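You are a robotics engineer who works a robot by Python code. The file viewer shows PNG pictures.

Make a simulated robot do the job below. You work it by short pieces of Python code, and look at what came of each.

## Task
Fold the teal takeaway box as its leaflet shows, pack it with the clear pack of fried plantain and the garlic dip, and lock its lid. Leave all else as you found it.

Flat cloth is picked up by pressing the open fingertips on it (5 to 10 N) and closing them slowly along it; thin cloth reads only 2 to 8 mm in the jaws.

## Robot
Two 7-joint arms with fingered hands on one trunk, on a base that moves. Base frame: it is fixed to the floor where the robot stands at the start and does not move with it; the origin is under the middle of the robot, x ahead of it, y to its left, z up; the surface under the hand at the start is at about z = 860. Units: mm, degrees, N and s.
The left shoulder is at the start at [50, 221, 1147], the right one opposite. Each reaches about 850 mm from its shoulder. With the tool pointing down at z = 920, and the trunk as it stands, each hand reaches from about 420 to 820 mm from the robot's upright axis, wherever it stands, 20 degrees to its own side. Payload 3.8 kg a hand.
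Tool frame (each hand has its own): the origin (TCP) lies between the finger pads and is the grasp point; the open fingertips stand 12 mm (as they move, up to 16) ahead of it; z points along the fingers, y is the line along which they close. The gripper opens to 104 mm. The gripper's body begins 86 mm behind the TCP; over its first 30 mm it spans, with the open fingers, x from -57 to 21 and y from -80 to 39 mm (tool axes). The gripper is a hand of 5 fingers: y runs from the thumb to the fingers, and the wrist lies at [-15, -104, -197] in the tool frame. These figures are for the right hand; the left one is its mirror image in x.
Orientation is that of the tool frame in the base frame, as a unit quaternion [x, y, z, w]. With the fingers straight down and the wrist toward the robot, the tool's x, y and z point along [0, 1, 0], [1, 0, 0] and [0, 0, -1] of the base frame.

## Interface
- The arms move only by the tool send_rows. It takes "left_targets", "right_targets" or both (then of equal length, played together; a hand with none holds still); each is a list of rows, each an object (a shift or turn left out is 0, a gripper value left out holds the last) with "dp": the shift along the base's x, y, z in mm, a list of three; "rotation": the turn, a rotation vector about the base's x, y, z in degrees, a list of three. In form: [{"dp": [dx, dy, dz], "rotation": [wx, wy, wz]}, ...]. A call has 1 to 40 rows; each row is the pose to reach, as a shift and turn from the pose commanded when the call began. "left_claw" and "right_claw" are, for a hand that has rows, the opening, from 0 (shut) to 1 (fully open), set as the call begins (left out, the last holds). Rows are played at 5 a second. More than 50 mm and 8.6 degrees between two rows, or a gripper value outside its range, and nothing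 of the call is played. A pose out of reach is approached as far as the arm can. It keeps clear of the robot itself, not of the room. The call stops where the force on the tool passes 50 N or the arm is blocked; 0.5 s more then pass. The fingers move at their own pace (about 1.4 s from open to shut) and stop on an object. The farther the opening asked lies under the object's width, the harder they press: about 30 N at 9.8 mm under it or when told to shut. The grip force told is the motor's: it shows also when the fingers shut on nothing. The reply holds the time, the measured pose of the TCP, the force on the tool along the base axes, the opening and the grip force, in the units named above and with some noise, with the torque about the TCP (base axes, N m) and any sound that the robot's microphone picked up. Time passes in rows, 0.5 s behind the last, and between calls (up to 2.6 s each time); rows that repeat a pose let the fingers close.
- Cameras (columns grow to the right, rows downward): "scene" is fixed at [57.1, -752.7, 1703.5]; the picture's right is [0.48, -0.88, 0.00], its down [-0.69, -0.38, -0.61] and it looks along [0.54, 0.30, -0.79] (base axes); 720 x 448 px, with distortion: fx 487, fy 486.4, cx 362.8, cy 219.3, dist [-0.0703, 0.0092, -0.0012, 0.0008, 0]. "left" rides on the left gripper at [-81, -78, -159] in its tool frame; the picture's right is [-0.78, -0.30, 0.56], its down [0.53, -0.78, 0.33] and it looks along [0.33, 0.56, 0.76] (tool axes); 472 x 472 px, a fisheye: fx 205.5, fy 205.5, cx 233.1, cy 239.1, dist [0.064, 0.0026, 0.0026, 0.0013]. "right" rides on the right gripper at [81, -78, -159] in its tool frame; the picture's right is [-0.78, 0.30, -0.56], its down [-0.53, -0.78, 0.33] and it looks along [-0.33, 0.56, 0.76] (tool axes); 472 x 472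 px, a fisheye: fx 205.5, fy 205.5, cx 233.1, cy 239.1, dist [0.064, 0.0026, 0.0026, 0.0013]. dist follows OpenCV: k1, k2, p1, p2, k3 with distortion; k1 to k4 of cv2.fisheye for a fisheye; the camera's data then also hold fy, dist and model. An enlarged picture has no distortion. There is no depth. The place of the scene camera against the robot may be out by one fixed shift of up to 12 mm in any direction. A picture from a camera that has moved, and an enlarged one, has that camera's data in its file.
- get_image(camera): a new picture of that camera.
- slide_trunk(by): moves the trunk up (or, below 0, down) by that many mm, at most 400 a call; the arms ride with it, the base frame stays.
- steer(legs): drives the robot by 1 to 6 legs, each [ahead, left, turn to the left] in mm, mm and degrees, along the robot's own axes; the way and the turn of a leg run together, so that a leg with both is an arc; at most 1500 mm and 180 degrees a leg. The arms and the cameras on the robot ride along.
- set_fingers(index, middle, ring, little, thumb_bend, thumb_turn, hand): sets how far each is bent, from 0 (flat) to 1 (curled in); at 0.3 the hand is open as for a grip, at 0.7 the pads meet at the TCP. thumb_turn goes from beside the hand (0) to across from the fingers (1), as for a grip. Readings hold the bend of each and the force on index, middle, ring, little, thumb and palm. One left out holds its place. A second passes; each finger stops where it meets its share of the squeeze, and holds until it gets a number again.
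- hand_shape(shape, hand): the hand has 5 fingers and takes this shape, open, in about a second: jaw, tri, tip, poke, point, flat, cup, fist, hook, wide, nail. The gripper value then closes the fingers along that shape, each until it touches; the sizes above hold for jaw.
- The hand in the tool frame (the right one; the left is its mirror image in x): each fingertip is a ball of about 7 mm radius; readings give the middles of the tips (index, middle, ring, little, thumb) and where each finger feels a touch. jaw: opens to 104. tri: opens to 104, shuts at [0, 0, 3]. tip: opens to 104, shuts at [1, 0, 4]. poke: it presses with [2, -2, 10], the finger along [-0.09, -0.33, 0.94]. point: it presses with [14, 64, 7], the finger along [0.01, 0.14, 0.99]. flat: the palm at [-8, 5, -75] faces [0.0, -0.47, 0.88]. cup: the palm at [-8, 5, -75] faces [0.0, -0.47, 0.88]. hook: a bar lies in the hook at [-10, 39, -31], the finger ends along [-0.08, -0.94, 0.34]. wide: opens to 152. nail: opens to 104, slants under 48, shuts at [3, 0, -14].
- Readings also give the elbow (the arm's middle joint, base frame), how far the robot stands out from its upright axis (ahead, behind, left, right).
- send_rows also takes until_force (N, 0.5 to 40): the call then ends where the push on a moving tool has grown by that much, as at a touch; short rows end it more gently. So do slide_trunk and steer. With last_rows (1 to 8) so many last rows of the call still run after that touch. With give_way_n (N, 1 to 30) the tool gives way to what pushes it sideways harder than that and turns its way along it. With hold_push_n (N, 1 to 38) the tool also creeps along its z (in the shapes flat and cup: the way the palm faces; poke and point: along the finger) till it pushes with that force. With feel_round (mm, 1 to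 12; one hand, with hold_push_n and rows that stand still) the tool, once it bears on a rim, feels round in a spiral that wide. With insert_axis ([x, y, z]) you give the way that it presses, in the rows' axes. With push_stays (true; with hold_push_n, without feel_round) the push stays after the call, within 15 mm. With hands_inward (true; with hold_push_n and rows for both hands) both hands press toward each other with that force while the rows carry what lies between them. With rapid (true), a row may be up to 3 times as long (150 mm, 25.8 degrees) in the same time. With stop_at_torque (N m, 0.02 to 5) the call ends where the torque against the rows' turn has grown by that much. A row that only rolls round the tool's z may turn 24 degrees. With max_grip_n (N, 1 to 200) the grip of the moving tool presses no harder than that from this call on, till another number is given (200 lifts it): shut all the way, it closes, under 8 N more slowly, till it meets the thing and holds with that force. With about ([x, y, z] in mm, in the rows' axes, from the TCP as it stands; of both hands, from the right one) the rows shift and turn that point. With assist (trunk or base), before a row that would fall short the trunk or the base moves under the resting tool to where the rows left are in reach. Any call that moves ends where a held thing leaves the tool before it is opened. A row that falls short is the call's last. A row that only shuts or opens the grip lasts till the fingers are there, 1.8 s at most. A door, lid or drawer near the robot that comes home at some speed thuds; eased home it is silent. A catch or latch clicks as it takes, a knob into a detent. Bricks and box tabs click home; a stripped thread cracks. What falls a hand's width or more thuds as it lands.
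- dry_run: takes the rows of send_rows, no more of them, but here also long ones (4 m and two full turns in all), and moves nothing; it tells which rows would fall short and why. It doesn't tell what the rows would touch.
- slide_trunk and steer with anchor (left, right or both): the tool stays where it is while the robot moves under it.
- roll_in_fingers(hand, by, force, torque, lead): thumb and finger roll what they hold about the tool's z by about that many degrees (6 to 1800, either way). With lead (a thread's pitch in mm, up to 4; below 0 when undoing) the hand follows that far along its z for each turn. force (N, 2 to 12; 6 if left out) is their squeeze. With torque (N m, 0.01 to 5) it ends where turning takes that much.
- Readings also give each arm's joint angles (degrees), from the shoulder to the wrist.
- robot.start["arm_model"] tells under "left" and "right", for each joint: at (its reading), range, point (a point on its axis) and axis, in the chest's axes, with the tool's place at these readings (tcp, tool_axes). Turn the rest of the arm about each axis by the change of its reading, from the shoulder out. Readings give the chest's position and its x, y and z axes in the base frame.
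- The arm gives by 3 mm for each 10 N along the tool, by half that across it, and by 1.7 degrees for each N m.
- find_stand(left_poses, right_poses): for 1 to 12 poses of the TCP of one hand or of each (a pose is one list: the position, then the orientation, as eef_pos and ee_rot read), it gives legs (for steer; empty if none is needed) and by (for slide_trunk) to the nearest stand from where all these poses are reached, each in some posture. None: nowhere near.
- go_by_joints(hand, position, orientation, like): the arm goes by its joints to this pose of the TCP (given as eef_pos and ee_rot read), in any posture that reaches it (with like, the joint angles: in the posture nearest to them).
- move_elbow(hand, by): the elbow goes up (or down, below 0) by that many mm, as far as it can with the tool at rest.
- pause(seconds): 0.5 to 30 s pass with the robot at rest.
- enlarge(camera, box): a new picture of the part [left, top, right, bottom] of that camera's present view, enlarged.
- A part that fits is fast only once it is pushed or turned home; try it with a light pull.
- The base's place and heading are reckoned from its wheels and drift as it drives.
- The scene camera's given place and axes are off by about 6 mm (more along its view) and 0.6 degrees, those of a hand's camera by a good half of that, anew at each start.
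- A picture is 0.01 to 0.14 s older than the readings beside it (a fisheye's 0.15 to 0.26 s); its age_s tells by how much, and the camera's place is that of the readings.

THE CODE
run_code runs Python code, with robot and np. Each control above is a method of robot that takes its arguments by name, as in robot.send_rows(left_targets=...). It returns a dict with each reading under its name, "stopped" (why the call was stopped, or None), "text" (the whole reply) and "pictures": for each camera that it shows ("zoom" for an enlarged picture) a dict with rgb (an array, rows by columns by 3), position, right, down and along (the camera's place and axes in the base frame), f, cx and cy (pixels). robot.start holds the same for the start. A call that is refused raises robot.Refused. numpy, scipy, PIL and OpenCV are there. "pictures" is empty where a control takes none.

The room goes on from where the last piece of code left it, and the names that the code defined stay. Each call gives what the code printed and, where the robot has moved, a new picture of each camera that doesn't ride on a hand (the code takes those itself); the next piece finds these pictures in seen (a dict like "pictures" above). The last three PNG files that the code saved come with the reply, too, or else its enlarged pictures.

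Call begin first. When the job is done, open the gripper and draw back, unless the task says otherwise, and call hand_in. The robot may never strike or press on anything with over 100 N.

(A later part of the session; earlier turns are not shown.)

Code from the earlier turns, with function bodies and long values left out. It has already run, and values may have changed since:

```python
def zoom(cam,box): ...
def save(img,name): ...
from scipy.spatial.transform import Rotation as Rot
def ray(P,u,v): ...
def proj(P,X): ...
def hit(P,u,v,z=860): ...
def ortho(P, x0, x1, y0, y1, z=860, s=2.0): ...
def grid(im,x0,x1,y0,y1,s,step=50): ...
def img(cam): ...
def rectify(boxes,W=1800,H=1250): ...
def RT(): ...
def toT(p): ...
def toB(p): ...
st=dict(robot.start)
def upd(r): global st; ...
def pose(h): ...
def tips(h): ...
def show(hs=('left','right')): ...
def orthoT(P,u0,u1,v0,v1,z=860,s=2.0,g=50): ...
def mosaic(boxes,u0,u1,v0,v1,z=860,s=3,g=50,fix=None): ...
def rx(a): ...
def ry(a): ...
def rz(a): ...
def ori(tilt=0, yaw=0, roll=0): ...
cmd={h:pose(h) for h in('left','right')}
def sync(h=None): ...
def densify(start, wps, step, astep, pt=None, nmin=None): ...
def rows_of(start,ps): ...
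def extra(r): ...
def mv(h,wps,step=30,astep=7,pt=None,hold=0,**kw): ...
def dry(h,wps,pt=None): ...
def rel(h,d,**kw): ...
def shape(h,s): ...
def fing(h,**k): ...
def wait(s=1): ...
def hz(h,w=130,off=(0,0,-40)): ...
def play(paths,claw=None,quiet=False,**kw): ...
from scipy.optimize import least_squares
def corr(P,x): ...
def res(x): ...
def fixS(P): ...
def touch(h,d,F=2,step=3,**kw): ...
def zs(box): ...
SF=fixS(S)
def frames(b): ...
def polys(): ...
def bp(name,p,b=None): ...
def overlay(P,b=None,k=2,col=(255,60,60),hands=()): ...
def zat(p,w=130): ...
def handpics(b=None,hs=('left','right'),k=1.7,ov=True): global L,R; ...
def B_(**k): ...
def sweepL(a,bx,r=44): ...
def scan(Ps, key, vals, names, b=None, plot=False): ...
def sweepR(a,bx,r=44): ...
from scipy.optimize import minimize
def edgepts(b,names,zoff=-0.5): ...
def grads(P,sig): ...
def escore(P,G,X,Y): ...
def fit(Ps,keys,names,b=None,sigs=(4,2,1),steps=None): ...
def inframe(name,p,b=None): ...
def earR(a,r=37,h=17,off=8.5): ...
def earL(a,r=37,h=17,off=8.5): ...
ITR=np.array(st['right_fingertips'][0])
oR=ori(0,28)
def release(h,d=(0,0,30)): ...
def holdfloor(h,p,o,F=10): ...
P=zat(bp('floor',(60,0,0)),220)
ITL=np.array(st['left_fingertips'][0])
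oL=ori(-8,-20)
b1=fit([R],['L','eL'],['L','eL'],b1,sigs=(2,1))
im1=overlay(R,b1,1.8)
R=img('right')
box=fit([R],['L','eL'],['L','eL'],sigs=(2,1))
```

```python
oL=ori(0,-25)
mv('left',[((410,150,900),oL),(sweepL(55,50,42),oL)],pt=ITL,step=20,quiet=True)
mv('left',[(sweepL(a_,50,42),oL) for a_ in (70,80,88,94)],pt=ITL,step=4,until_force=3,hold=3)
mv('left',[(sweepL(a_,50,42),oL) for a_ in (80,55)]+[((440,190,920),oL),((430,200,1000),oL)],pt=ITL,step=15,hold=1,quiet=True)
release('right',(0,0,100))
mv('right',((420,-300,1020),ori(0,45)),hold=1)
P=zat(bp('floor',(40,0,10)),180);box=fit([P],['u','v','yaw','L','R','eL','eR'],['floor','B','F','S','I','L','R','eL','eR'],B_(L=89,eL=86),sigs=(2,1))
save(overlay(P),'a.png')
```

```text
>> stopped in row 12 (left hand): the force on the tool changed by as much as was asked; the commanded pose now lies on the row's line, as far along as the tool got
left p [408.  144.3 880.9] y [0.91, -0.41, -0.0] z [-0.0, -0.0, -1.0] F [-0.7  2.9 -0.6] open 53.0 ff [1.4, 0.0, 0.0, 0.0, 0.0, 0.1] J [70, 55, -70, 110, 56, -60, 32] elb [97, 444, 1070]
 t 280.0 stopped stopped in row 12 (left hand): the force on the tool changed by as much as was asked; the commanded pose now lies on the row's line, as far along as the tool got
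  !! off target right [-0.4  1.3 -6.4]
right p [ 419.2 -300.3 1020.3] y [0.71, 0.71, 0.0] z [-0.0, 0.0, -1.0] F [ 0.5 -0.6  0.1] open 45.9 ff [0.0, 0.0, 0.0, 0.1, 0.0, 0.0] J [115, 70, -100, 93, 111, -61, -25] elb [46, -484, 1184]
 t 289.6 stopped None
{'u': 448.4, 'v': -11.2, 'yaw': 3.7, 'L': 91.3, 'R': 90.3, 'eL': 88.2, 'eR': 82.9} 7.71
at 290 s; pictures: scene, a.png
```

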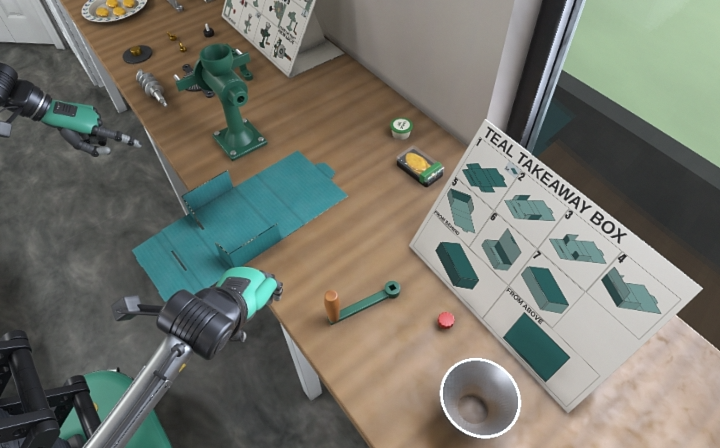

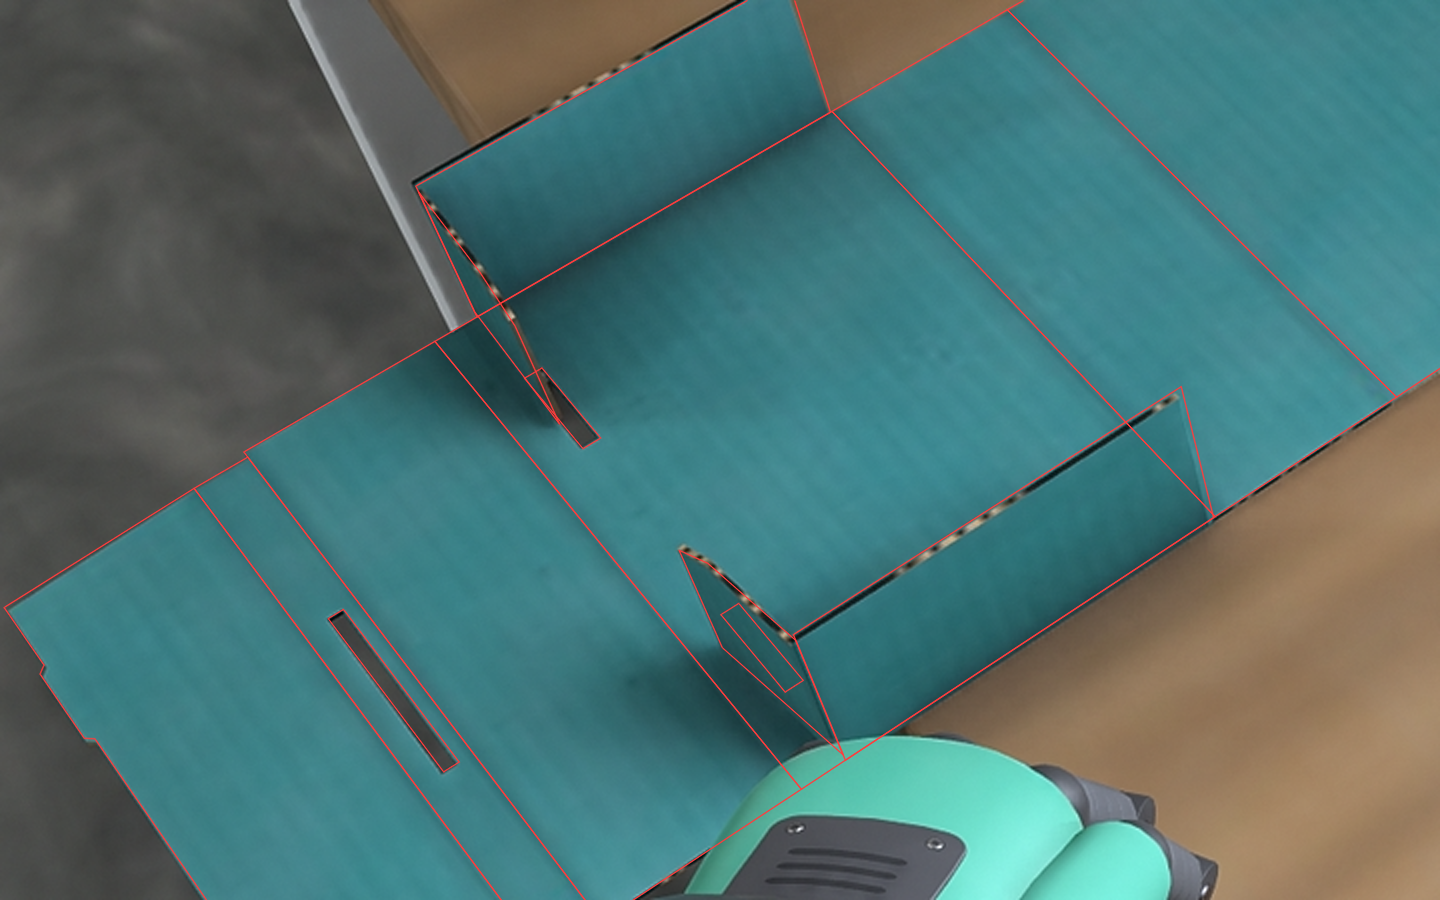

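```python
shape('left','jaw')
views={'left':[],'right':[]}
def grab(h):
    wait(0.6);return robot.get_image(camera=h)['pictures'][h]
for p,o in [((480,120,1010),ori(0,-30)),((430,100,1000),ori(15,0)),((500,60,1020),ori(-5,-60))]:
    mv('left',(p,o),quiet=True,hold=1);views['left'].append(grab('left'))
mv('left',((400,230,1020),ori(0,-20)),quiet=True)
for p,o in [((480,-130,1010),ori(0,35)),((430,-120,1000),ori(15,5)),((490,-80,1020),ori(-5,65))]:
    mv('right',(p,o),quiet=True,hold=1);views['right'].append(grab('right'))
def hcorr(P,x):
    Q=dict(P);M=np.stack([P['right'],P['down'],P['along']],1)
    Q['position']=P['position']+M@x[:3];M2=M@Rot.from_rotvec(np.radians(x[3:6])).as_matrix()
    Q['right'],Q['down'],Q['along']=M2.T
    return Q
XH={}
names=['floor','B','T','F','S','I','L','R','eL','eR']
X,Y=edgepts(box,names)
for h in views:
    x=np.zeros(6)
    for sig in (2.5,1.5,0.8):
        Gs=[grads(P,sig) for P in views[h]]
        f=lambda x:-sum(escore(hcorr(P,x),G,X,Y) for P,G in zip(views[h],Gs))+0.003*np.sum((x[:3]/3)**2)+0.003*np.sum((x[3:]/0.4)**2)
        s=minimize(f,x,method='Nelder-Mead',options=dict(initial_simplex=np.vstack([x,x+np.diag([1.5]*3+[.3]*3)*sig/1.5]),maxfev=900,xatol=.02,fatol=1e-4));x=s.x
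    XH[h]=x;print(h,np.round(x,2).tolist(),f(np.zeros(6)),s.fun)
save(np.vstack([np.hstack([overlay(hcorr(P,XH[h]),None,1.3) for P in views[h]]) for h in views]),'a.png')
```

```text
left jaw [0.29, 0.36, 0.37, 0.42, 0.32, 0.97] [[-7.0, 61.0, 2.4], [10.5, 50.9, 3.8], [26.2, 49.7, 1.5], [44.5, 47.0, -13.8], [-2.1, -56.0, 2.1]] []
left [6.89, -5.18, 4.62, -0.66, -0.19, -0.1] -19.00133678861593 -22.357337301794864
right [-2.79, 2.01, 2.21, 0.43, 0.12, -0.2] -22.512463729849948 -23.330157606314295
at 309 s; pictures: scene, a.png
```

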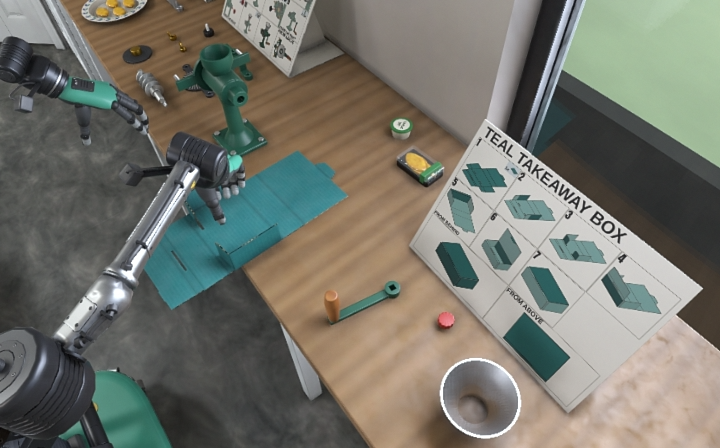

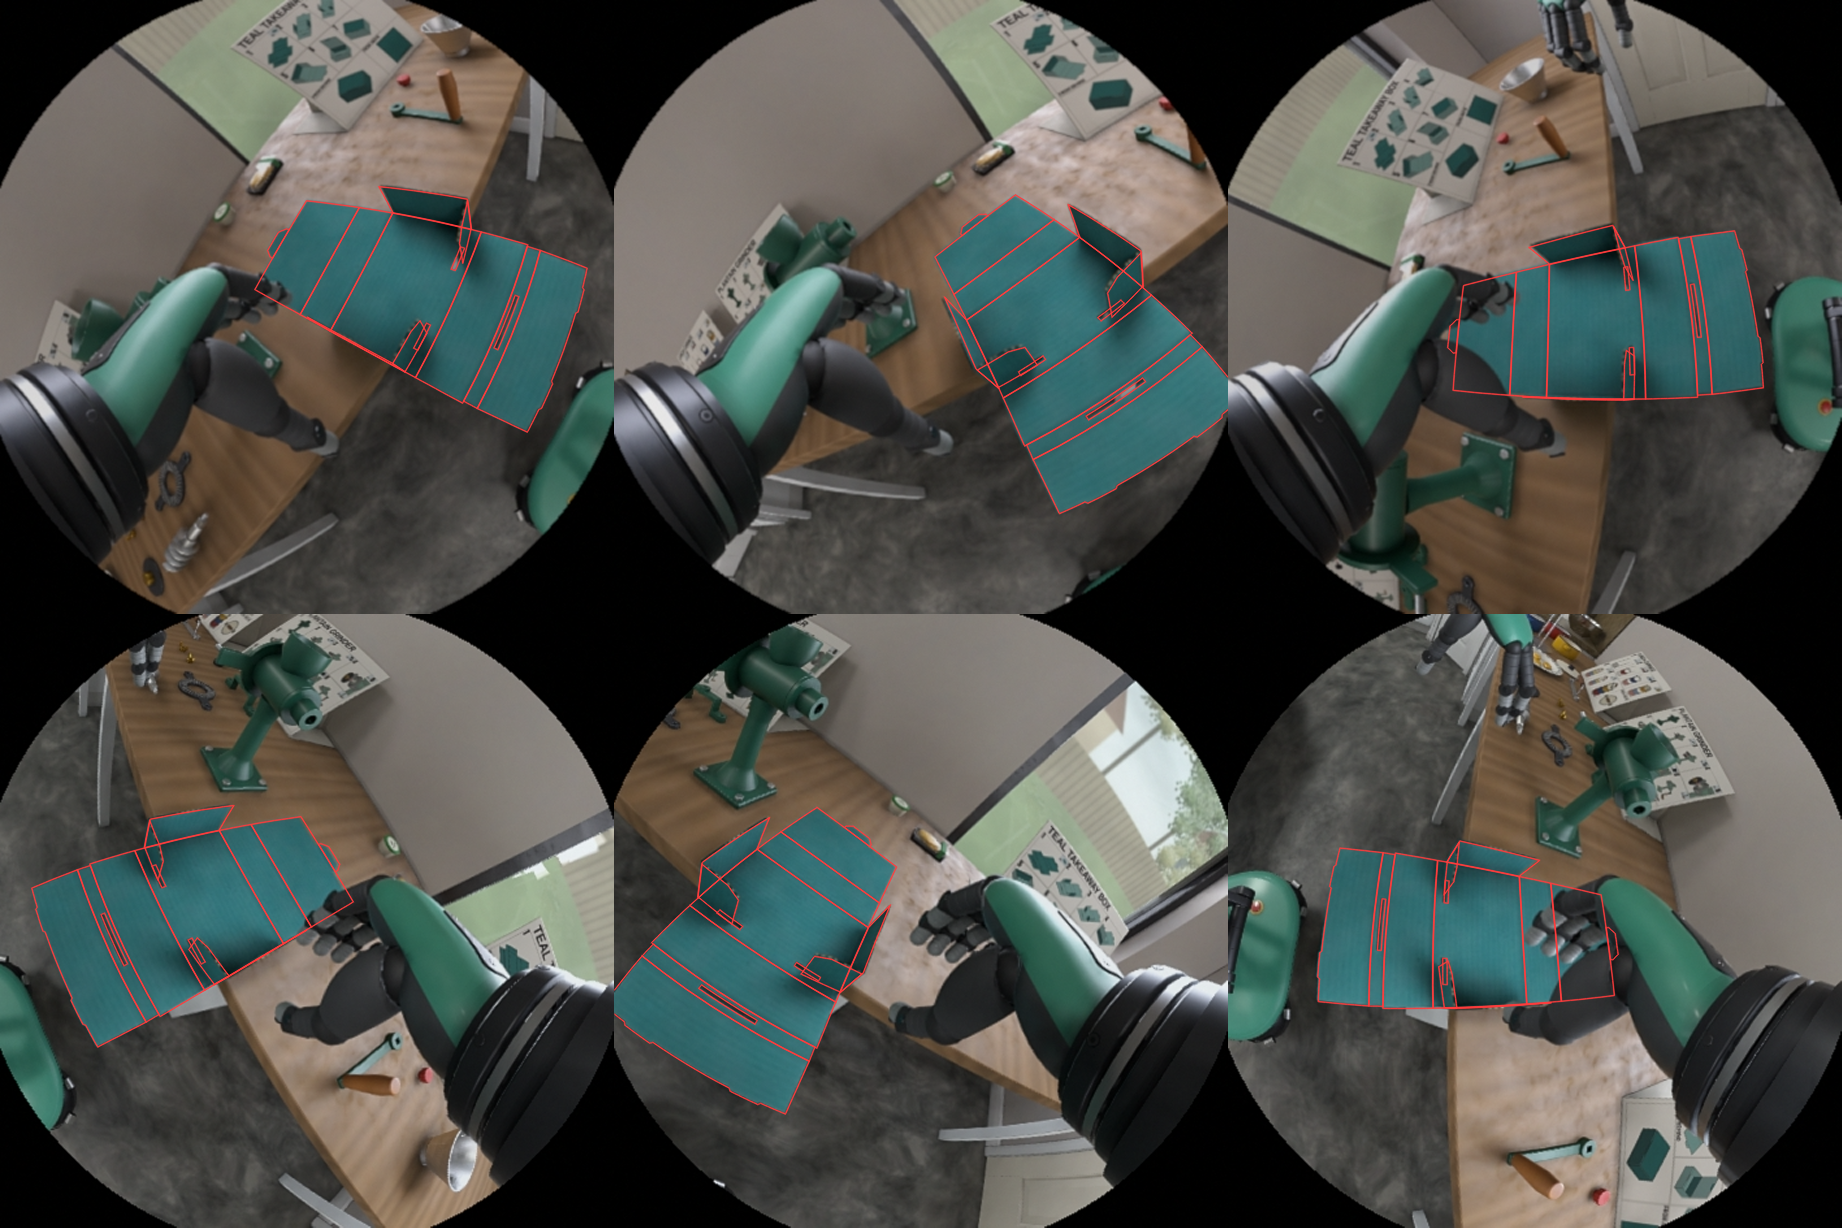

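```python
def img(cam):
    P=robot.get_image(camera=cam)['pictures'][cam]
    return hcorr(P,XH[cam]) if cam in XH else fixS(P)
def tri(obs):
    Am=np.zeros((3,3));bv=np.zeros(3)
    for P,(u,v) in obs:
        d=ray(P,u,v);M=np.eye(3)-np.outer(d,d);Am+=M;bv+=M@P['position']
    X=np.linalg.solve(Am,bv)
    return toT(X),[round(float(np.linalg.norm(np.cross(X-P['position'],ray(P,*uv)))),1) for P,uv in obs]
VR=[hcorr(P,XH['right']) for P in views['right']]
print('spout',tri([(VR[0],(310/1.3,106/1.3)),(VR[1],(206/1.3,95/1.3)),(VR[2],(412/1.3,194/1.3)),(SF,(241,98))]))
print('hopper',tri([(VR[0],(305/1.3,30/1.3)),(VR[2],(437/1.3,118/1.3)),(SF,(217,53))]))
for yaw in (70,85):
    dry('right',[(bp('floor',(105,-55,110)),ori(0,yaw)),(bp('floor',(105,-55,12)),ori(0,yaw))])
```

```text
spout (array([ 655.9,  141.5, 1038.9]), [2.5, 2.9, 1.7, 1.8])
hopper (array([ 656.1,  234.5, 1107.5]), [4.7, 9.0, 7.7])
every row is in reach
right fingertips at the last pose, as now bent (base frame): [[499.0, -258.0, 869.0], [511.0, -270.0, 869.0], [523.0, -281.0, 873.0], [535.0, -290.0, 885.0], [460.0, -306.0, 870.0]]
right hand would fall short: row 1, 2 (row 1: the arm is stretched; short by 21.0 mm and 5.0 degrees; the last pose is in reach with the trunk moved by -100.0 mm; with assist the robot looks for a place from which the rows are in reach)
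right fingertips at the last pose, as now bent (base frame): [[492.0, -255.0, 869.0], [506.0, -263.0, 869.0], [521.0, -270.0, 873.0], [535.0, -276.0, 885.0], [467.0, -311.0, 870.0]]
at 309 s; pictures: scene
```

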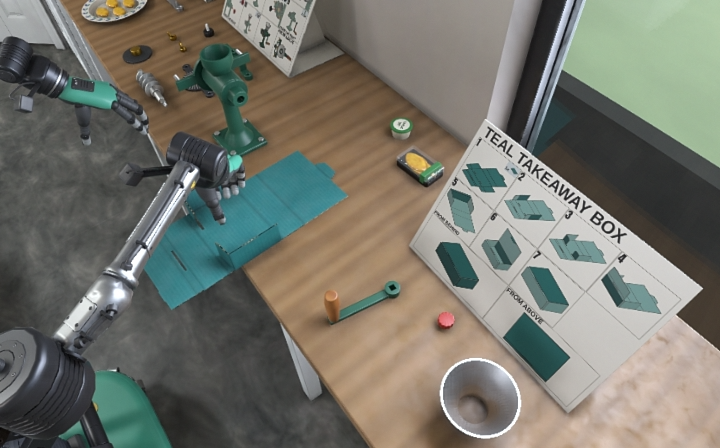

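```python
mv('left',((360,150,1010),ori(5,-25)),quiet=True)
mv('right',((410,-150,1010),ori(0,50)),quiet=True)
r=upd(robot.steer(legs=[[70,0,0]]));wait(2);sync();show();print(st['robot x, y, heading'])
L=img('left');R=img('right')
b1=fit([L],['u','v','yaw'],names,sigs=(4,2,1));b2=fit([R],['u','v','yaw'],names,sigs=(4,2,1))
print({k:round(box[k],1) for k in('u','v','yaw')})
save(np.hstack([overlay(L,b1,1.7),overlay(R,b2,1.7)]),'a.png')
```

```text
left p [ 429.5  149.6 1007.9] y [0.9, -0.42, 0.09] z [0.08, -0.04, -1.0] F [ 0.6 -1.1  0.7] open 101.6 ff [0.0, 0.0, 0.0, 0.1, 0.1, 0.1] J [79, 65, -62, 125, 66, -68, 35] elb [135, 472, 1120]
right p [ 480.1 -151.5 1011.4] y [0.64, 0.77, 0.0] z [-0.0, 0.0, -1.0] F [ 0.1 -0.  -0.5] open 45.9 ff [0.0, 0.1, 0.0, 0.0, 0.1, 0.0] J [116, 56, -104, 101, 105, -52, -8] elb [169, -447, 1208]
 t 314.6 stopped None
[-54.9, 27.8, -24.8]
{'u': 448.2, 'v': -11.5, 'yaw': 3.6} 7.19
{'u': 448.0, 'v': -12.0, 'yaw': 3.7} 7.24
{'u': 448.4, 'v': -11.2, 'yaw': 3.7}
at 315 s; pictures: scene, a.png
```

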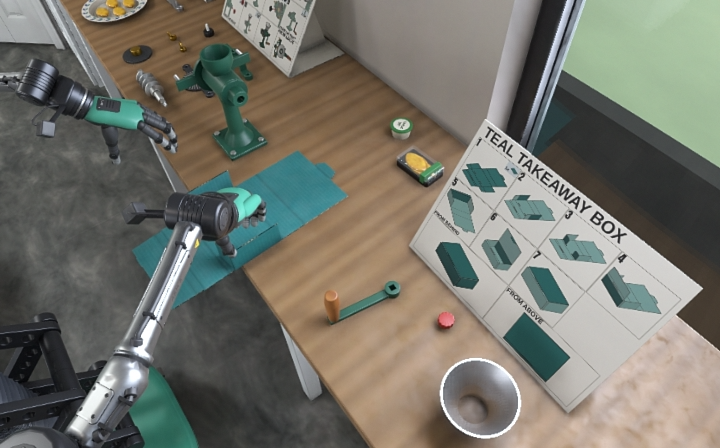

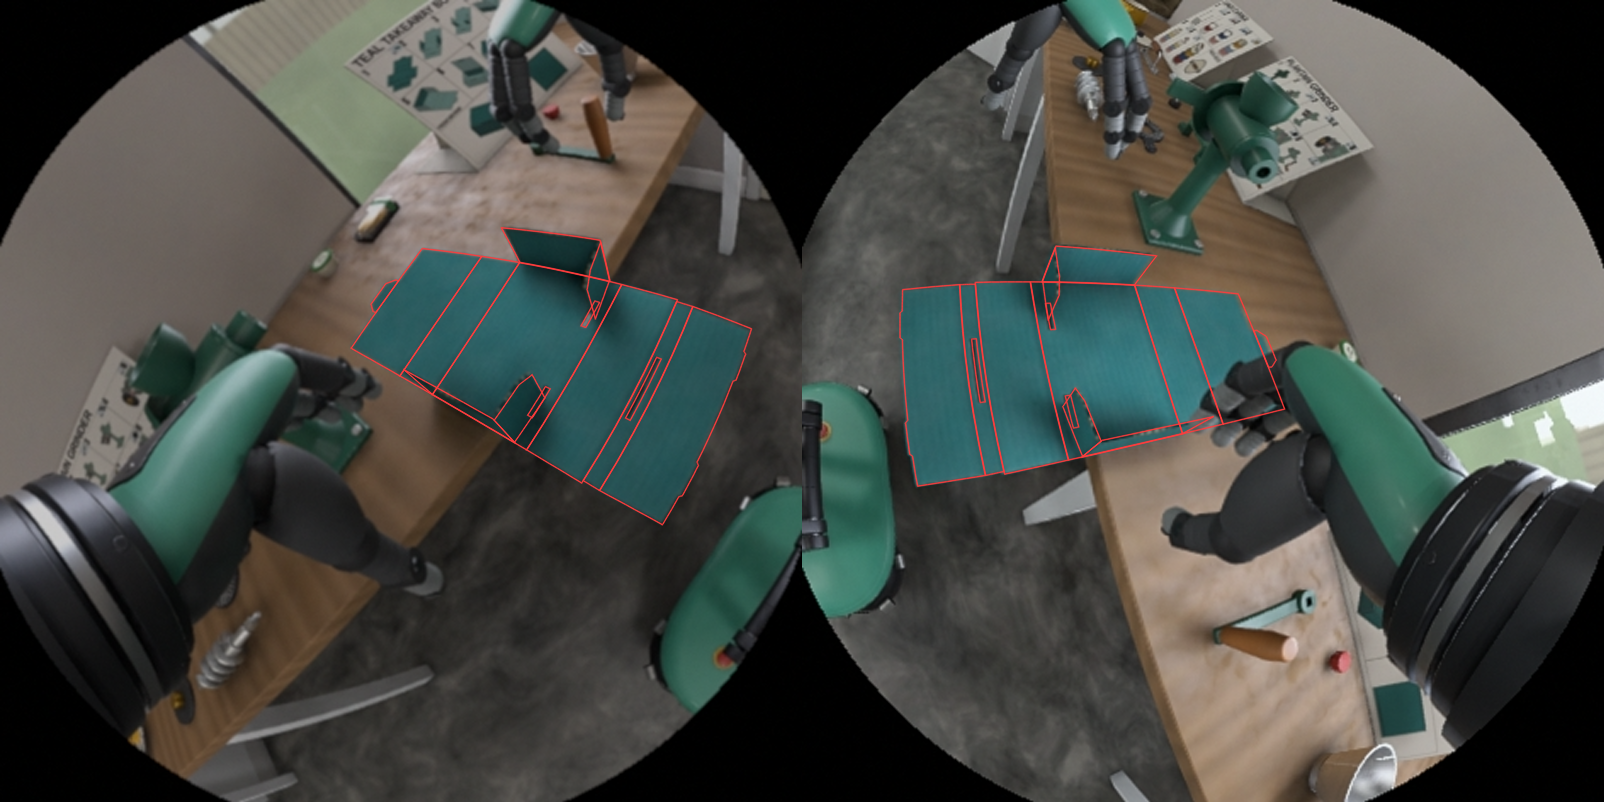

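```python
mv('left',((330,230,1000),ori(20,-40)),quiet=True)
mv('right',(cmd['right'][0],None),claw=0.33,hold=3,quiet=True)
holdfloor('right',bp('floor',(85,-42,0)),ori(0,80),F=15)
shape('left','point');wait(1);fing('left',index=0);wait(1.5)
ITL=np.array(st['left_fingertips'][0]);sync('left')
oL0=ori(36,-42)
def sweepF(a,by=25,r=44,off=8.5): return bp('F',(-r,by,-off),B_(F=a))
wp=[((350,160,1000),oL0),((350,150,822),oL0),(sweepF(0,off=35),oL0)]
w=[(sweepF(a),ry(0.45*a)*oL0) for a in range(0,101,10)]
dry('left',wp+w,pt=ITL)
```

```text
>> stopped in row 9 (right hand): the force on the tool changed by as much as was asked; the commanded pose now lies on the row's line, as far along as the tool got
right p [534.6 -46.7 874.1] y [0.18, 0.98, 0.0] z [-0.0, 0.0, -1.0] F [0.1 0.6 1.3] open 35.6 ff [1.2, 0.3, 0.0, 0.1, 0.0, 0.1] J [91, 27, -96, 65, 118, -55, -54] elb [260, -329, 1130]
 t 322.4 stopped None
  tips [[533.0, -22.1, 869.8], [550.5, -25.0, 870.4], [529.8, -72.1, 871.2]] stopped in row 9 (right hand): the force on the tool changed by as much as was asked; the commanded pose now lies on the row's line, as far along as the tool got
right p [534.6 -46.3 874.1] y [0.17, 0.99, -0.0] z [0.0, -0.0, -1.0] F [-0.9 -0.4 13.8] open 34.3 ff [2.8, 0.2, 0.1, 0.1, 11.4, 0.0] J [91, 26, -95, 64, 118, -55, -54] elb [258, -328, 1127]
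 t 324.1 stopped None
left point [0.26, 0.98, 0.96, 0.95, 0.96, 0.59] [[-13.2, 63.0, 0.2], [10.2, -7.0, -55.8], [25.5, -11.1, -57.0], [36.9, -10.6, -59.8], [-18.3, 32.7, -26.9]] []
left [0.01, 1.0, 1.0, 1.0, 0.98, 0.87] [[-12.4, 93.3, -21.7], [10.2, -7.3, -56.3], [25.8, -10.8, -63.7], [36.6, -10.1, -66.7], [-17.7, 30.8, -26.9]] [0.0, 0.0, 0.0, 0.0, 0.0, 0.1] []
left hand would fall short: row 2, 3, 4, 5, 6, 7, 8, 9, 10, 12, 13, 14, 15 (row 2: joint 3, 5 at its end (1 is at the shoulder); short by 39.0 mm and 0.0 degrees; another posture of the arm reaches the last pose; with assist the robot looks for a place from which the rows are in reach)
left fingertips at the last pose, as now bent (base frame): [[413.0, -171.0, 905.0], [386.0, -66.0, 924.0], [398.0, -54.0, 922.0], [408.0, -48.0, 920.0], [374.0, -118.0, 910.0]]
at 330 s; pictures: scene
```

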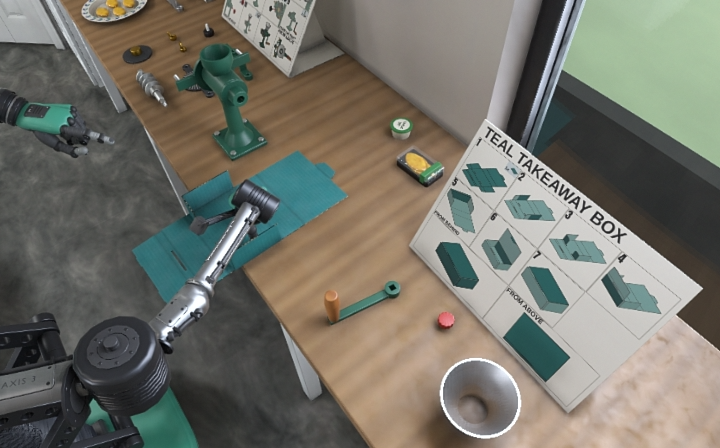

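```python
AM=robot.start['arm_model']
def fk(h,q):
    m=AM[h];Rr=np.eye(3);t=np.zeros(3);pts=[]
    for i in range(7):
        p=np.array(m['point'][i]);pts.append(Rr@p+t)
        Ri=Rot.from_rotvec(np.array(m['axis'][i])/np.linalg.norm(m['axis'][i])*np.radians(q[i]-m['at'][i])).as_matrix()
        t=t+Rr@(p-Ri@p);Rr=Rr@Ri
    C=RT().inv().as_matrix()@np.array(st['chest axes']).T;c0=toT(st['chest position'])
    return C@(Rr@np.array(m['tcp'])+t)+c0, Rot.from_matrix(C@Rr@np.array(m['tool_axes']).T), np.array(pts)@C.T+c0
def ik(h,p,R_,q0,wq=0.02,wc=0.0):
    rg=np.array(AM[h]['range']);mid=rg.mean(1);hw=(rg[:,1]-rg[:,0])/2
    def f(q):
        a,b,_=fk(h,q)
        return np.r_[a-p,np.degrees((b*R_.inv()).as_rotvec())*4,wq*(q-q0),wc*((q-mid)/hw)**3]
    s=least_squares(f,np.clip(q0,rg[:,0]+1,rg[:,1]-1),bounds=(rg[:,0],rg[:,1]),max_nfev=60)
    return s.x,np.linalg.norm(s.fun[:6]),np.min(np.minimum(s.x-rg[:,0],rg[:,1]-s.x))
show('left');print(fk('left',st['left_joint angles'])[0])
rng=np.random.default_rng(0)
def postures(h,p,R_,n=12):
    rg=np.array(AM[h]['range']);out=[]
    for k in range(n):
        q,e,m=ik(h,p,R_,rng.uniform(rg[:,0],rg[:,1])*0.7,0.001,2.0)
        if e<2 and not any(np.abs(q-o).max()<15 for o in out):
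            out.append(q);print(q.round().astype(int).tolist(),round(m),'elbow',fk(h,q)[2][3].round().tolist())
    return out
for q_,o in [wp[1],w[0],w[-1]]:
    print('--');postures('left',np.array(q_)-o.apply(ITL),o)
```

```text
left p [ 331.   228.4 1001.7] y [0.72, -0.61, 0.34] z [0.26, -0.22, -0.94] F [ 0.4 -0.1  0.4] open 50.7 ff [0.1, 0.0, 0.0, 0.1, 0.0, 0.1] J [71, 110, -69, 142, 104, -25, -14] elb [-71, 504, 1195]
 t 330.3 stopped None
[ 329.2  228.6 1002.1]
--
[-22, 69, -21, 114, -150, -18, -168] 4 elbow [-46.0, 488.0, 1045.0]
[-26, 11, 16, 114, 91, -51, -84] 30 elbow [-145.0, 286.0, 906.0]
[-30, 54, -7, 114, -25, 17, 59] 30 elbow [-94.0, 455.0, 1004.0]
[5, 79, -55, 114, 59, 25, -10] 30 elbow [2.0, 501.0, 1079.0]
--
[-15, 13, -9, 118, -118, 34, 124] 26 elbow [-95.0, 282.0, 885.0]
[-6, 39, -26, 118, 47, -14, -22] 26 elbow [-42.0, 392.0, 924.0]
[-3, 43, -31, 118, 34, -11, -5] 26 elbow [-28.0, 408.0, 936.0]
[6, 52, -43, 118, -15, -9, 52] 26 elbow [6.0, 436.0, 963.0]
--
[46, 57, -53, 119, 76, -51, 25] 25 elbow [113.0, 452.0, 1033.0]
[15, -5, 1, 119, -144, 102, 172] 0 elbow [55.0, 195.0, 876.0]
[-44, 145, 22, 119, -128, -7, -91] 2 elbow [195.0, 378.0, 1292.0]
at 330 s; pictures: none, as the robot has not moved
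```

```python
def follow(h,ps,q0,pt=None):
    out=[]
    for p,o in ps:
        p=np.array(p,float)-(o.apply(pt) if pt is not None else 0)
        q0,e,m=ik(h,p,o,q0,0.02,0.5);out.append((q0,e,m))
        print(q0.round().astype(int).tolist(),round(e,1),round(m))
    return out
oL0=ori(34,-35)
pre=(np.array([360,165,825.]),oL0)
w=[(sweepF(a),ry(0.45*a)*oL0) for a in range(0,101,20)]
o_=follow('left',w[::-1]+[(sweepF(0,off=35),oL0),pre],np.array([46,57,-53,119,76,-51,25.]),ITL)
qg=o_[-1][0];qs=np.array(st['left_joint angles'])
for t in np.linspace(0,1,6):
    p,o,pts=fk('left',qs+(qg-qs)*t);print(p+o.apply(ITL),p+o.apply([-81,-78,-159]))
```

```text
[50, 55, -54, 122, 68, -59, 37] 0.0 22
[43, 59, -55, 128, 54, -51, 40] 0.0 16
[35, 61, -55, 132, 37, -44, 45] 0.0 12
[24, 60, -53, 132, 17, -37, 49] 0.0 12
[12, 56, -48, 129, -2, -29, 52] 0.0 15
[1, 47, -40, 122, -19, -19, 52] 0.0 22
[-1, 44, -39, 117, -22, -15, 52] 0.0 27
[-34, 54, -4, 118, -18, 9, 53] 0.0 26
[ 383.2  167.  1058.1] [ 179.1  248.9 1124.6]
[ 412.9  137.5 1019.4] [ 208.5  227.7 1073.2]
[426.3 103.3 992.7] [ 222.6  205.9 1020.7]
[425.7  91.6 963. ] [220.3 194.5 966.1]
[408.9 113.5 910.7] [197.2 202.6 905.2]
[360. 165. 825.] [141.3 234.  839.3]
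at 330 s; pictures: none, as the robot has not moved
```

```python
def gbj(h,p,o,like,pt=None):
    p=np.array(p,float)-(o.apply(pt) if pt is not None else 0)
    r=upd(robot.go_by_joints(hand=h,position=toB(p).tolist(),orientation=(RT()*o).as_quat().tolist(),like=[float(x) for x in like]))
    print(extra(r));wait(0.7);sync(h);show(h)
mid=(np.array([385,215,880.]),oL0)
qg=follow('left',[mid],np.array([5,75,-45,118,-10,-5,50.]),ITL)[0][0]
for t in np.linspace(0,1,6):
    p,o,pts=fk('left',qs+(qg-qs)*t);print(p+o.apply(ITL),p+o.apply([-81,-78,-159]))
gbj('left',mid[0],oL0,qg,ITL)
w=[(sweepF(a),ry(0.45*a)*oL0) for a in range(0,101,10)]
dry('left',[pre,(sweepF(0,off=35),oL0)]+w,pt=ITL)
```

```text
[9, 94, -55, 120, 74, 27, -10] 0.1 24
[ 383.2  167.  1058.1] [ 179.1  248.9 1124.6]
[ 408.5  180.9 1027.8] [ 198.7  255.7 1084.2]
[422.4 192.1 993.1] [ 208.5  262.5 1038.8]
[423.6 201.  955.5] [207.1 269.5 990.5]
[411.3 208.4 917.1] [193.3 276.6 941.4]
[385. 215. 880.] [166.3 284.1 894.3]
['stopped (right hand): the held thing left the tool; the commanded pose is now the measured one']
left p [353.3 238.9 971.9] y [0.72, -0.58, 0.38] z [0.3, -0.23, -0.92] F [ 0.  -0.3  0.9] open 50.7 ff [0.1, 0.1, 0.0, 0.0, 0.0, 0.0] J [62, 106, -69, 138, 99, -16, -14] elb [-51, 509, 1201]
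 t 332.3 stopped None
left hand would fall short: row 10, 11, 12, 13, 14, 15 (row 10: joint 3, 5 at its end (1 is at the shoulder); short by 8.0 mm and 3.0 degrees; another posture of the arm reaches the last pose; with assist the robot looks for a place from which the rows are in reach)
left fingertips at the last pose, as now bent (base frame): [[412.0, -172.0, 904.0], [378.0, -72.0, 934.0], [389.0, -60.0, 934.0], [399.0, -52.0, 932.0], [370.0, -124.0, 915.0]]
at 332 s; pictures: scene
```

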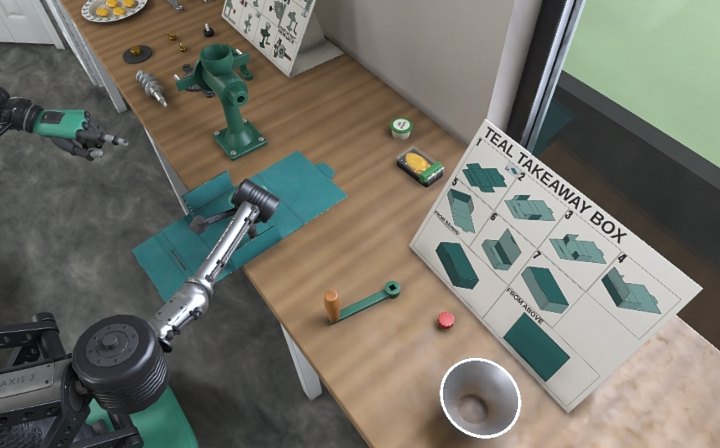

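```python
show('right');print(st['right_fingertips'],st['right_bend'],st['right_grip_force'],tips('right'))
R=img('right');b2=fit([R],['u','v','yaw'],['floor','F','S','I','L','eL','eR','B'],sigs=(2,1))
save(overlay(R,None,1.8),'a.png')
```

```text
right p [536.4 -45.9 875.7] y [0.17, 0.98, -0.0] z [0.01, -0.0, -1.0] F [ 0.5 -1.2 16.7] open 34.8 ff [5.7, 0.0, 0.1, 0.0, 9.2, 0.1] J [91, 26, -95, 64, 118, -55, -54] elb [258, -328, 1130]
 t 332.3 stopped None
[[6.0, 22.8, 4.8], [-11.2, 25.3, 3.5], [-26.7, 25.0, -0.1], [-43.3, 27.7, -11.3], [-0.3, -24.5, 2.3]] [0.58, 0.57, 0.57, 0.57, 0.57, 1.0] 0.0 [[534.5 -22.4 870.9]
 [551.8 -23.  872.3]
 [567.  -26.  876. ]
 [583.8 -26.2 887.3]
 [532.4 -70.1 873.4]]
{'u': 448.2, 'v': -12.8, 'yaw': 3.2} 6.63
at 332 s; pictures: a.png
```

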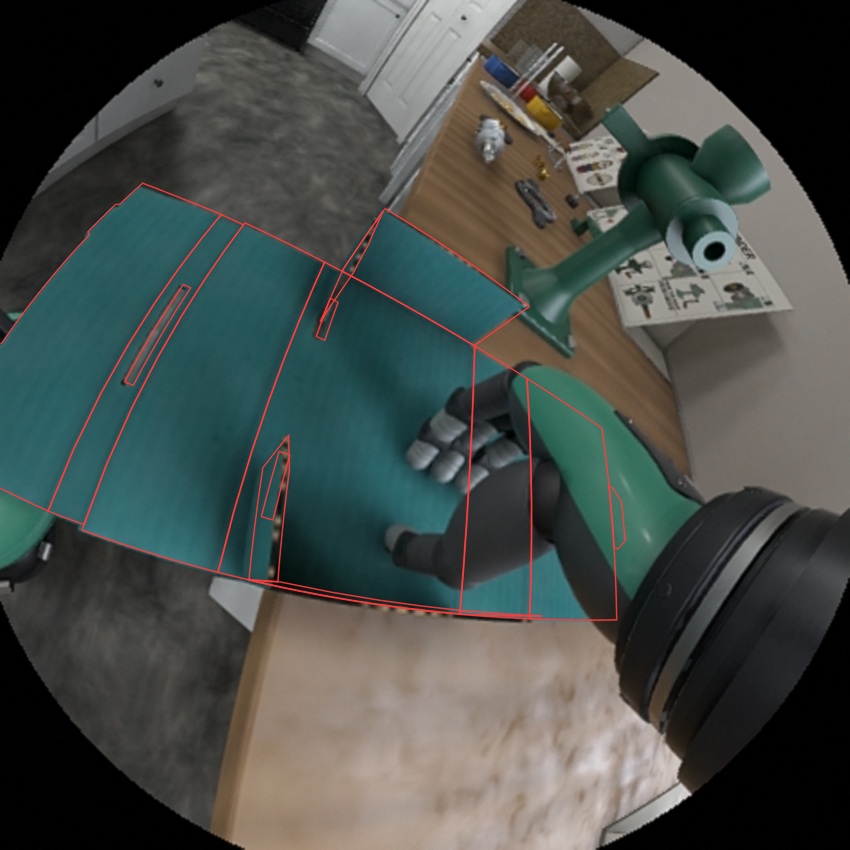

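```python
mid=(np.array([385,200,840.]),oL0)
qs=np.array(st['left_joint angles'])
qg=follow('left',[mid],np.array([-15,60,-20,116,-10,5,45.]),ITL)[0][0]
for t in np.linspace(0,1,6):
    p,o,pts=fk('left',qs+(qg-qs)*t);print(p+o.apply(ITL),p+o.apply([-81,-78,-159]))
```

```text
[-33, 61, -2, 116, -5, 11, 48] 0.0 28
[ 405.9  180.1 1029.5] [ 197.2  257.3 1086.7]
[ 425.7  152.4 1001.1] [ 218.2  240.6 1045.2]
[434.9 127.7 979.1] [ 228.5  225.7 1002.7]
[434.6 123.7 952.4] [226.7 221.4 957.8]
[421.7 148.2 908.4] [208.8 234.8 907.9]
[385. 200. 840.] [166.3 269.  854.3]
at 332 s; pictures: none, as the robot has not moved
```

```python
gbj('left',mid[0],oL0,qg,ITL);show('right')
w=[(sweepF(a),ry(0.45*a)*oL0) for a in range(0,101,10)]
dry('left',[pre,(sweepF(0,off=35),oL0)]+w,pt=ITL)
```

```text
[]
left p [339.9 247.5 767.7] y [0.68, -0.47, 0.56] z [0.46, -0.32, -0.83] F [ 0.  -0.3  0.4] open 50.7 ff [0.0, 0.0, 0.0, 0.0, 0.0, 0.0] J [-33, 62, -1, 116, -3, 11, 46] elb [-76, 478, 1035]
 t 336.5 stopped None
right p [535.6 -47.1 873.3] y [0.17, 0.99, -0.0] z [0.01, -0.0, -1.0] F [-0.7 -3.  16.7] open 34.5 ff [3.1, 0.1, 0.0, 0.0, 12.8, 0.1] J [91, 26, -96, 64, 118, -55, -54] elb [258, -326, 1128]
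 t 336.5 stopped None
every row is in reach
left fingertips at the last pose, as now bent (base frame): [[411.0, -172.0, 903.0], [377.0, -72.0, 933.0], [388.0, -59.0, 933.0], [398.0, -52.0, 932.0], [369.0, -123.0, 914.0]]
at 336 s; pictures: scene
```

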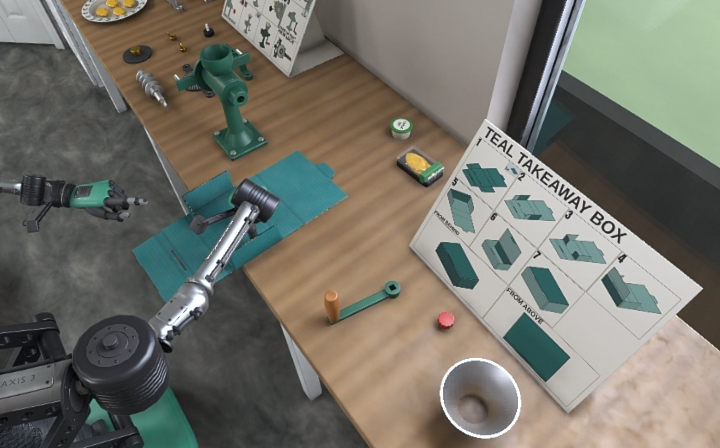

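```python
mv('left',[(np.array([375,140,822.]),oL0),(sweepF(0,off=36),oL0)],pt=ITL,step=15,until_force=5,hold=1)
print(tips('left')[0],sweepF(0,off=36))
mv('left',w[:7],pt=ITL,step=6,astep=3,until_force=8,hold=2)
print(tips('left')[0],sweepF(60),st.get('left_touch'));show('right')
save(handpics(B_(F=60)),'a.png')
```

```text
left p [354.6  57.4 750.4] y [0.68, -0.48, 0.55] z [0.45, -0.32, -0.83] F [-0.   0.5  0.3] open 50.7 ff [0.1, 0.0, 0.0, 0.0, 0.0, 0.0] J [-5, 40, -34, 117, -9, -14, 35] elb [-38, 394, 924]
 t 345.1 stopped None
[402.7  10.2 824. ] [402.9  10.9 825. ]
left p [341.   57.6 849.1] y [0.86, -0.48, 0.19] z [0.03, -0.32, -0.95] F [-2.2 -0.7 -0.7] open 57.1 ff [1.8, 0.1, 0.1, 0.0, 0.0, 0.1] J [22, 55, -42, 132, 38, -49, 36] elb [58, 449, 989]
 t 350.4 stopped None
[422.2  11.3 900.5] [417.5  11.9 894.9] [[-6.3, 109.8, -34.6], None, None, None, None]
right p [535.2 -46.8 873.3] y [0.17, 0.99, 0.01] z [0.01, 0.0, -1.0] F [ 1.   0.8 14.3] open 34.9 ff [4.8, 0.0, 0.1, 0.1, 10.2, 0.1] J [91, 26, -95, 64, 118, -55, -54] elb [261, -329, 1126]
 t 350.4 stopped None
at 350 s; pictures: scene, a.png
```

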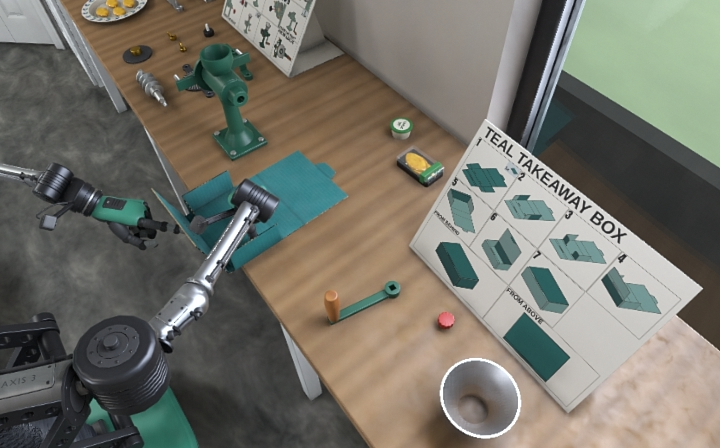

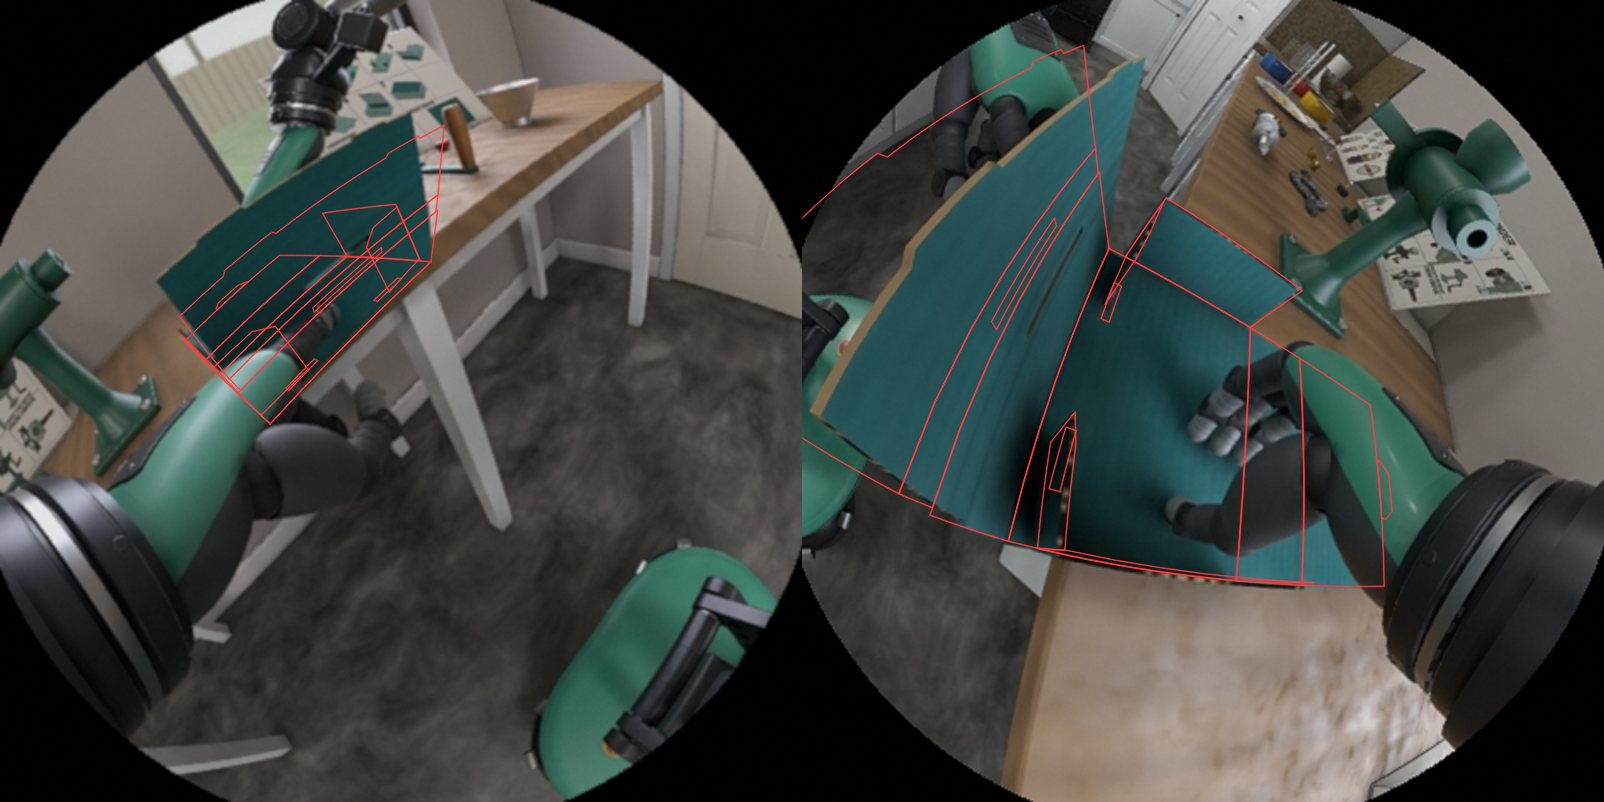

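```python
R=img('right');scan([R],'F',np.arange(60,100,1.),['F','S','I'])
mv('left',[(sweepF(a,r=42),ry(0.45*a)*oL0) for a in (68,76,84,90)],pt=ITL,step=4,astep=3,until_force=4,hold=2)
print(tips('left')[0],sweepF(90,r=42),st.get('left_touch'));show('right')
R=img('right');a=scan([R],'F',np.arange(80,115,1.),['F','S','I'])
save(handpics(B_(F=a)),'a.png')
```

```text
F best per view [85.] sum 85.0
  >> stopped in row 12 (left hand): the force on the tool changed by as much as was asked; the commanded pose now lies on the row's line, as far along as the tool got
left p [353.   60.  876.1] y [0.88, -0.48, -0.01] z [-0.18, -0.32, -0.93] F [-0.6  0.2  0. ] open 45.4 ff [1.0, 0.0, 0.0, 0.0, 0.0, 0.0] J [34, 51, -40, 126, 57, -62, 33] elb [97, 435, 988]
 t 353.4 stopped stopped in row 12 (left hand): the force on the tool changed by as much as was asked; the commanded pose now lies on the row's line, as far along as the tool got
[426.1   5.9 900.7] [438.3  13.2 903. ] [[-18.5, 97.8, -20.5], None, None, None, None]
right p [535.5 -46.8 873.1] y [0.17, 0.99, -0.0] z [0.0, -0.0, -1.0] F [ 1.7  0.2 14.3] open 36.0 ff [1.0, 0.0, 0.1, 0.0, 13.8, 0.1] J [91, 26, -95, 64, 118, -55, -54] elb [261, -328, 1126]
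 t 353.4 stopped stopped in row 12 (left hand): the force on the tool changed by as much as was asked; the commanded pose now lies on the row's line, as far along as the tool got
F best per view [86.] sum 86.0
at 354 s; pictures: scene, a.png
```

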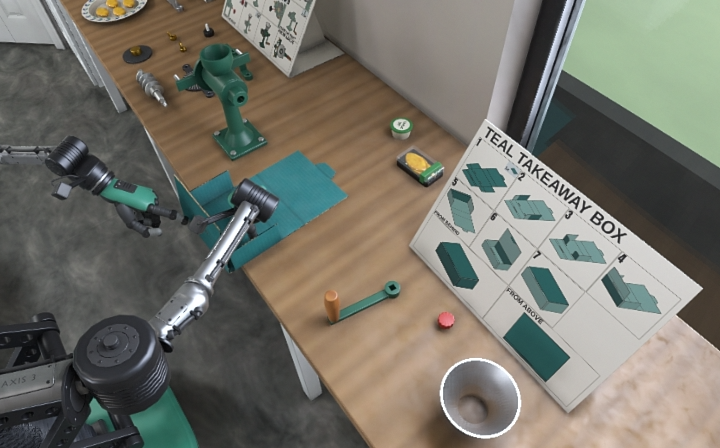

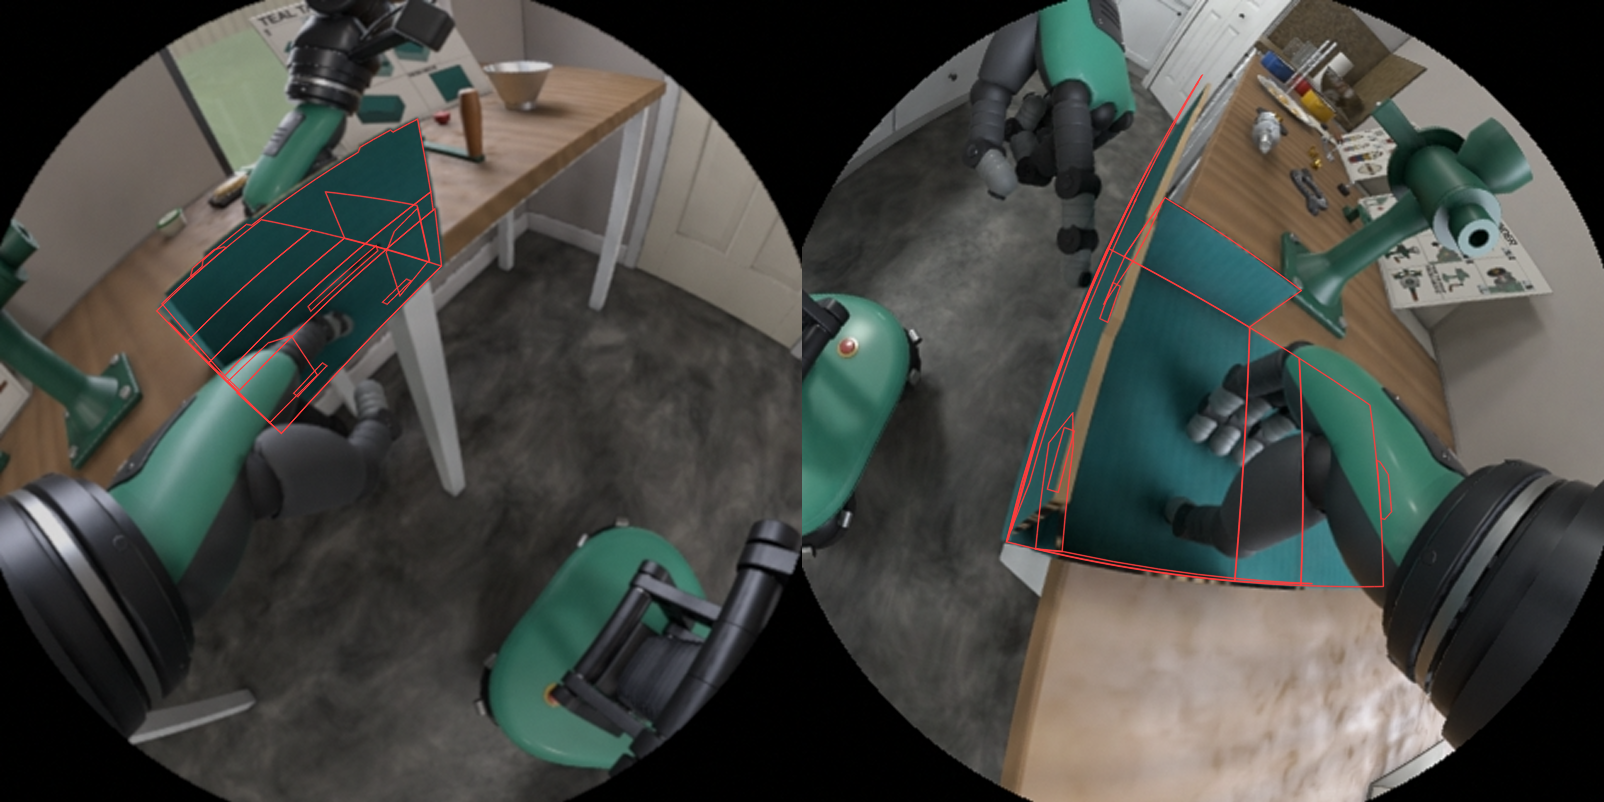

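```python
wait(1);show();print(tips('left')[0],st['left_fingertips'][0],st['left_bend'],st.get('left_touch'))
P=zat(bp('F',(-50,30,0),B_(F=88)),130);R=img('right')
im=overlay(R,B_(F=88),2,hands=['left'])[:900]
save(np.hstack([overlay(P,B_(F=88),2,hands=['left'])[:,:1100],im[:,:800]]),'a.png')
```

```text
left p [351.3  58.9 875. ] y [0.88, -0.48, -0.01] z [-0.18, -0.32, -0.93] F [-0.9 -1.5  0.4] open 54.8 ff [1.6, 0.0, 0.1, 0.0, 0.1, 0.0] J [34, 51, -41, 126, 57, -62, 33] elb [99, 434, 988]
right p [535.2 -47.1 873.3] y [0.17, 0.99, 0.0] z [0.0, 0.0, -1.0] F [ 0.4 -0.5 14.8] open 34.5 ff [5.8, 0.1, 0.1, 0.0, 9.4, 0.0] J [91, 26, -95, 64, 118, -55, -54] elb [257, -327, 1127]
 t 355.1 stopped None
[440.7  16.8 902.3] [-4.7, 98.4, -28.3] [0.0, 1.0, 1.0, 1.0, 0.98, 0.87] [[-0.7, 107.8, -29.9], None, None, None, None]
at 355 s; pictures: scene, a.png
```

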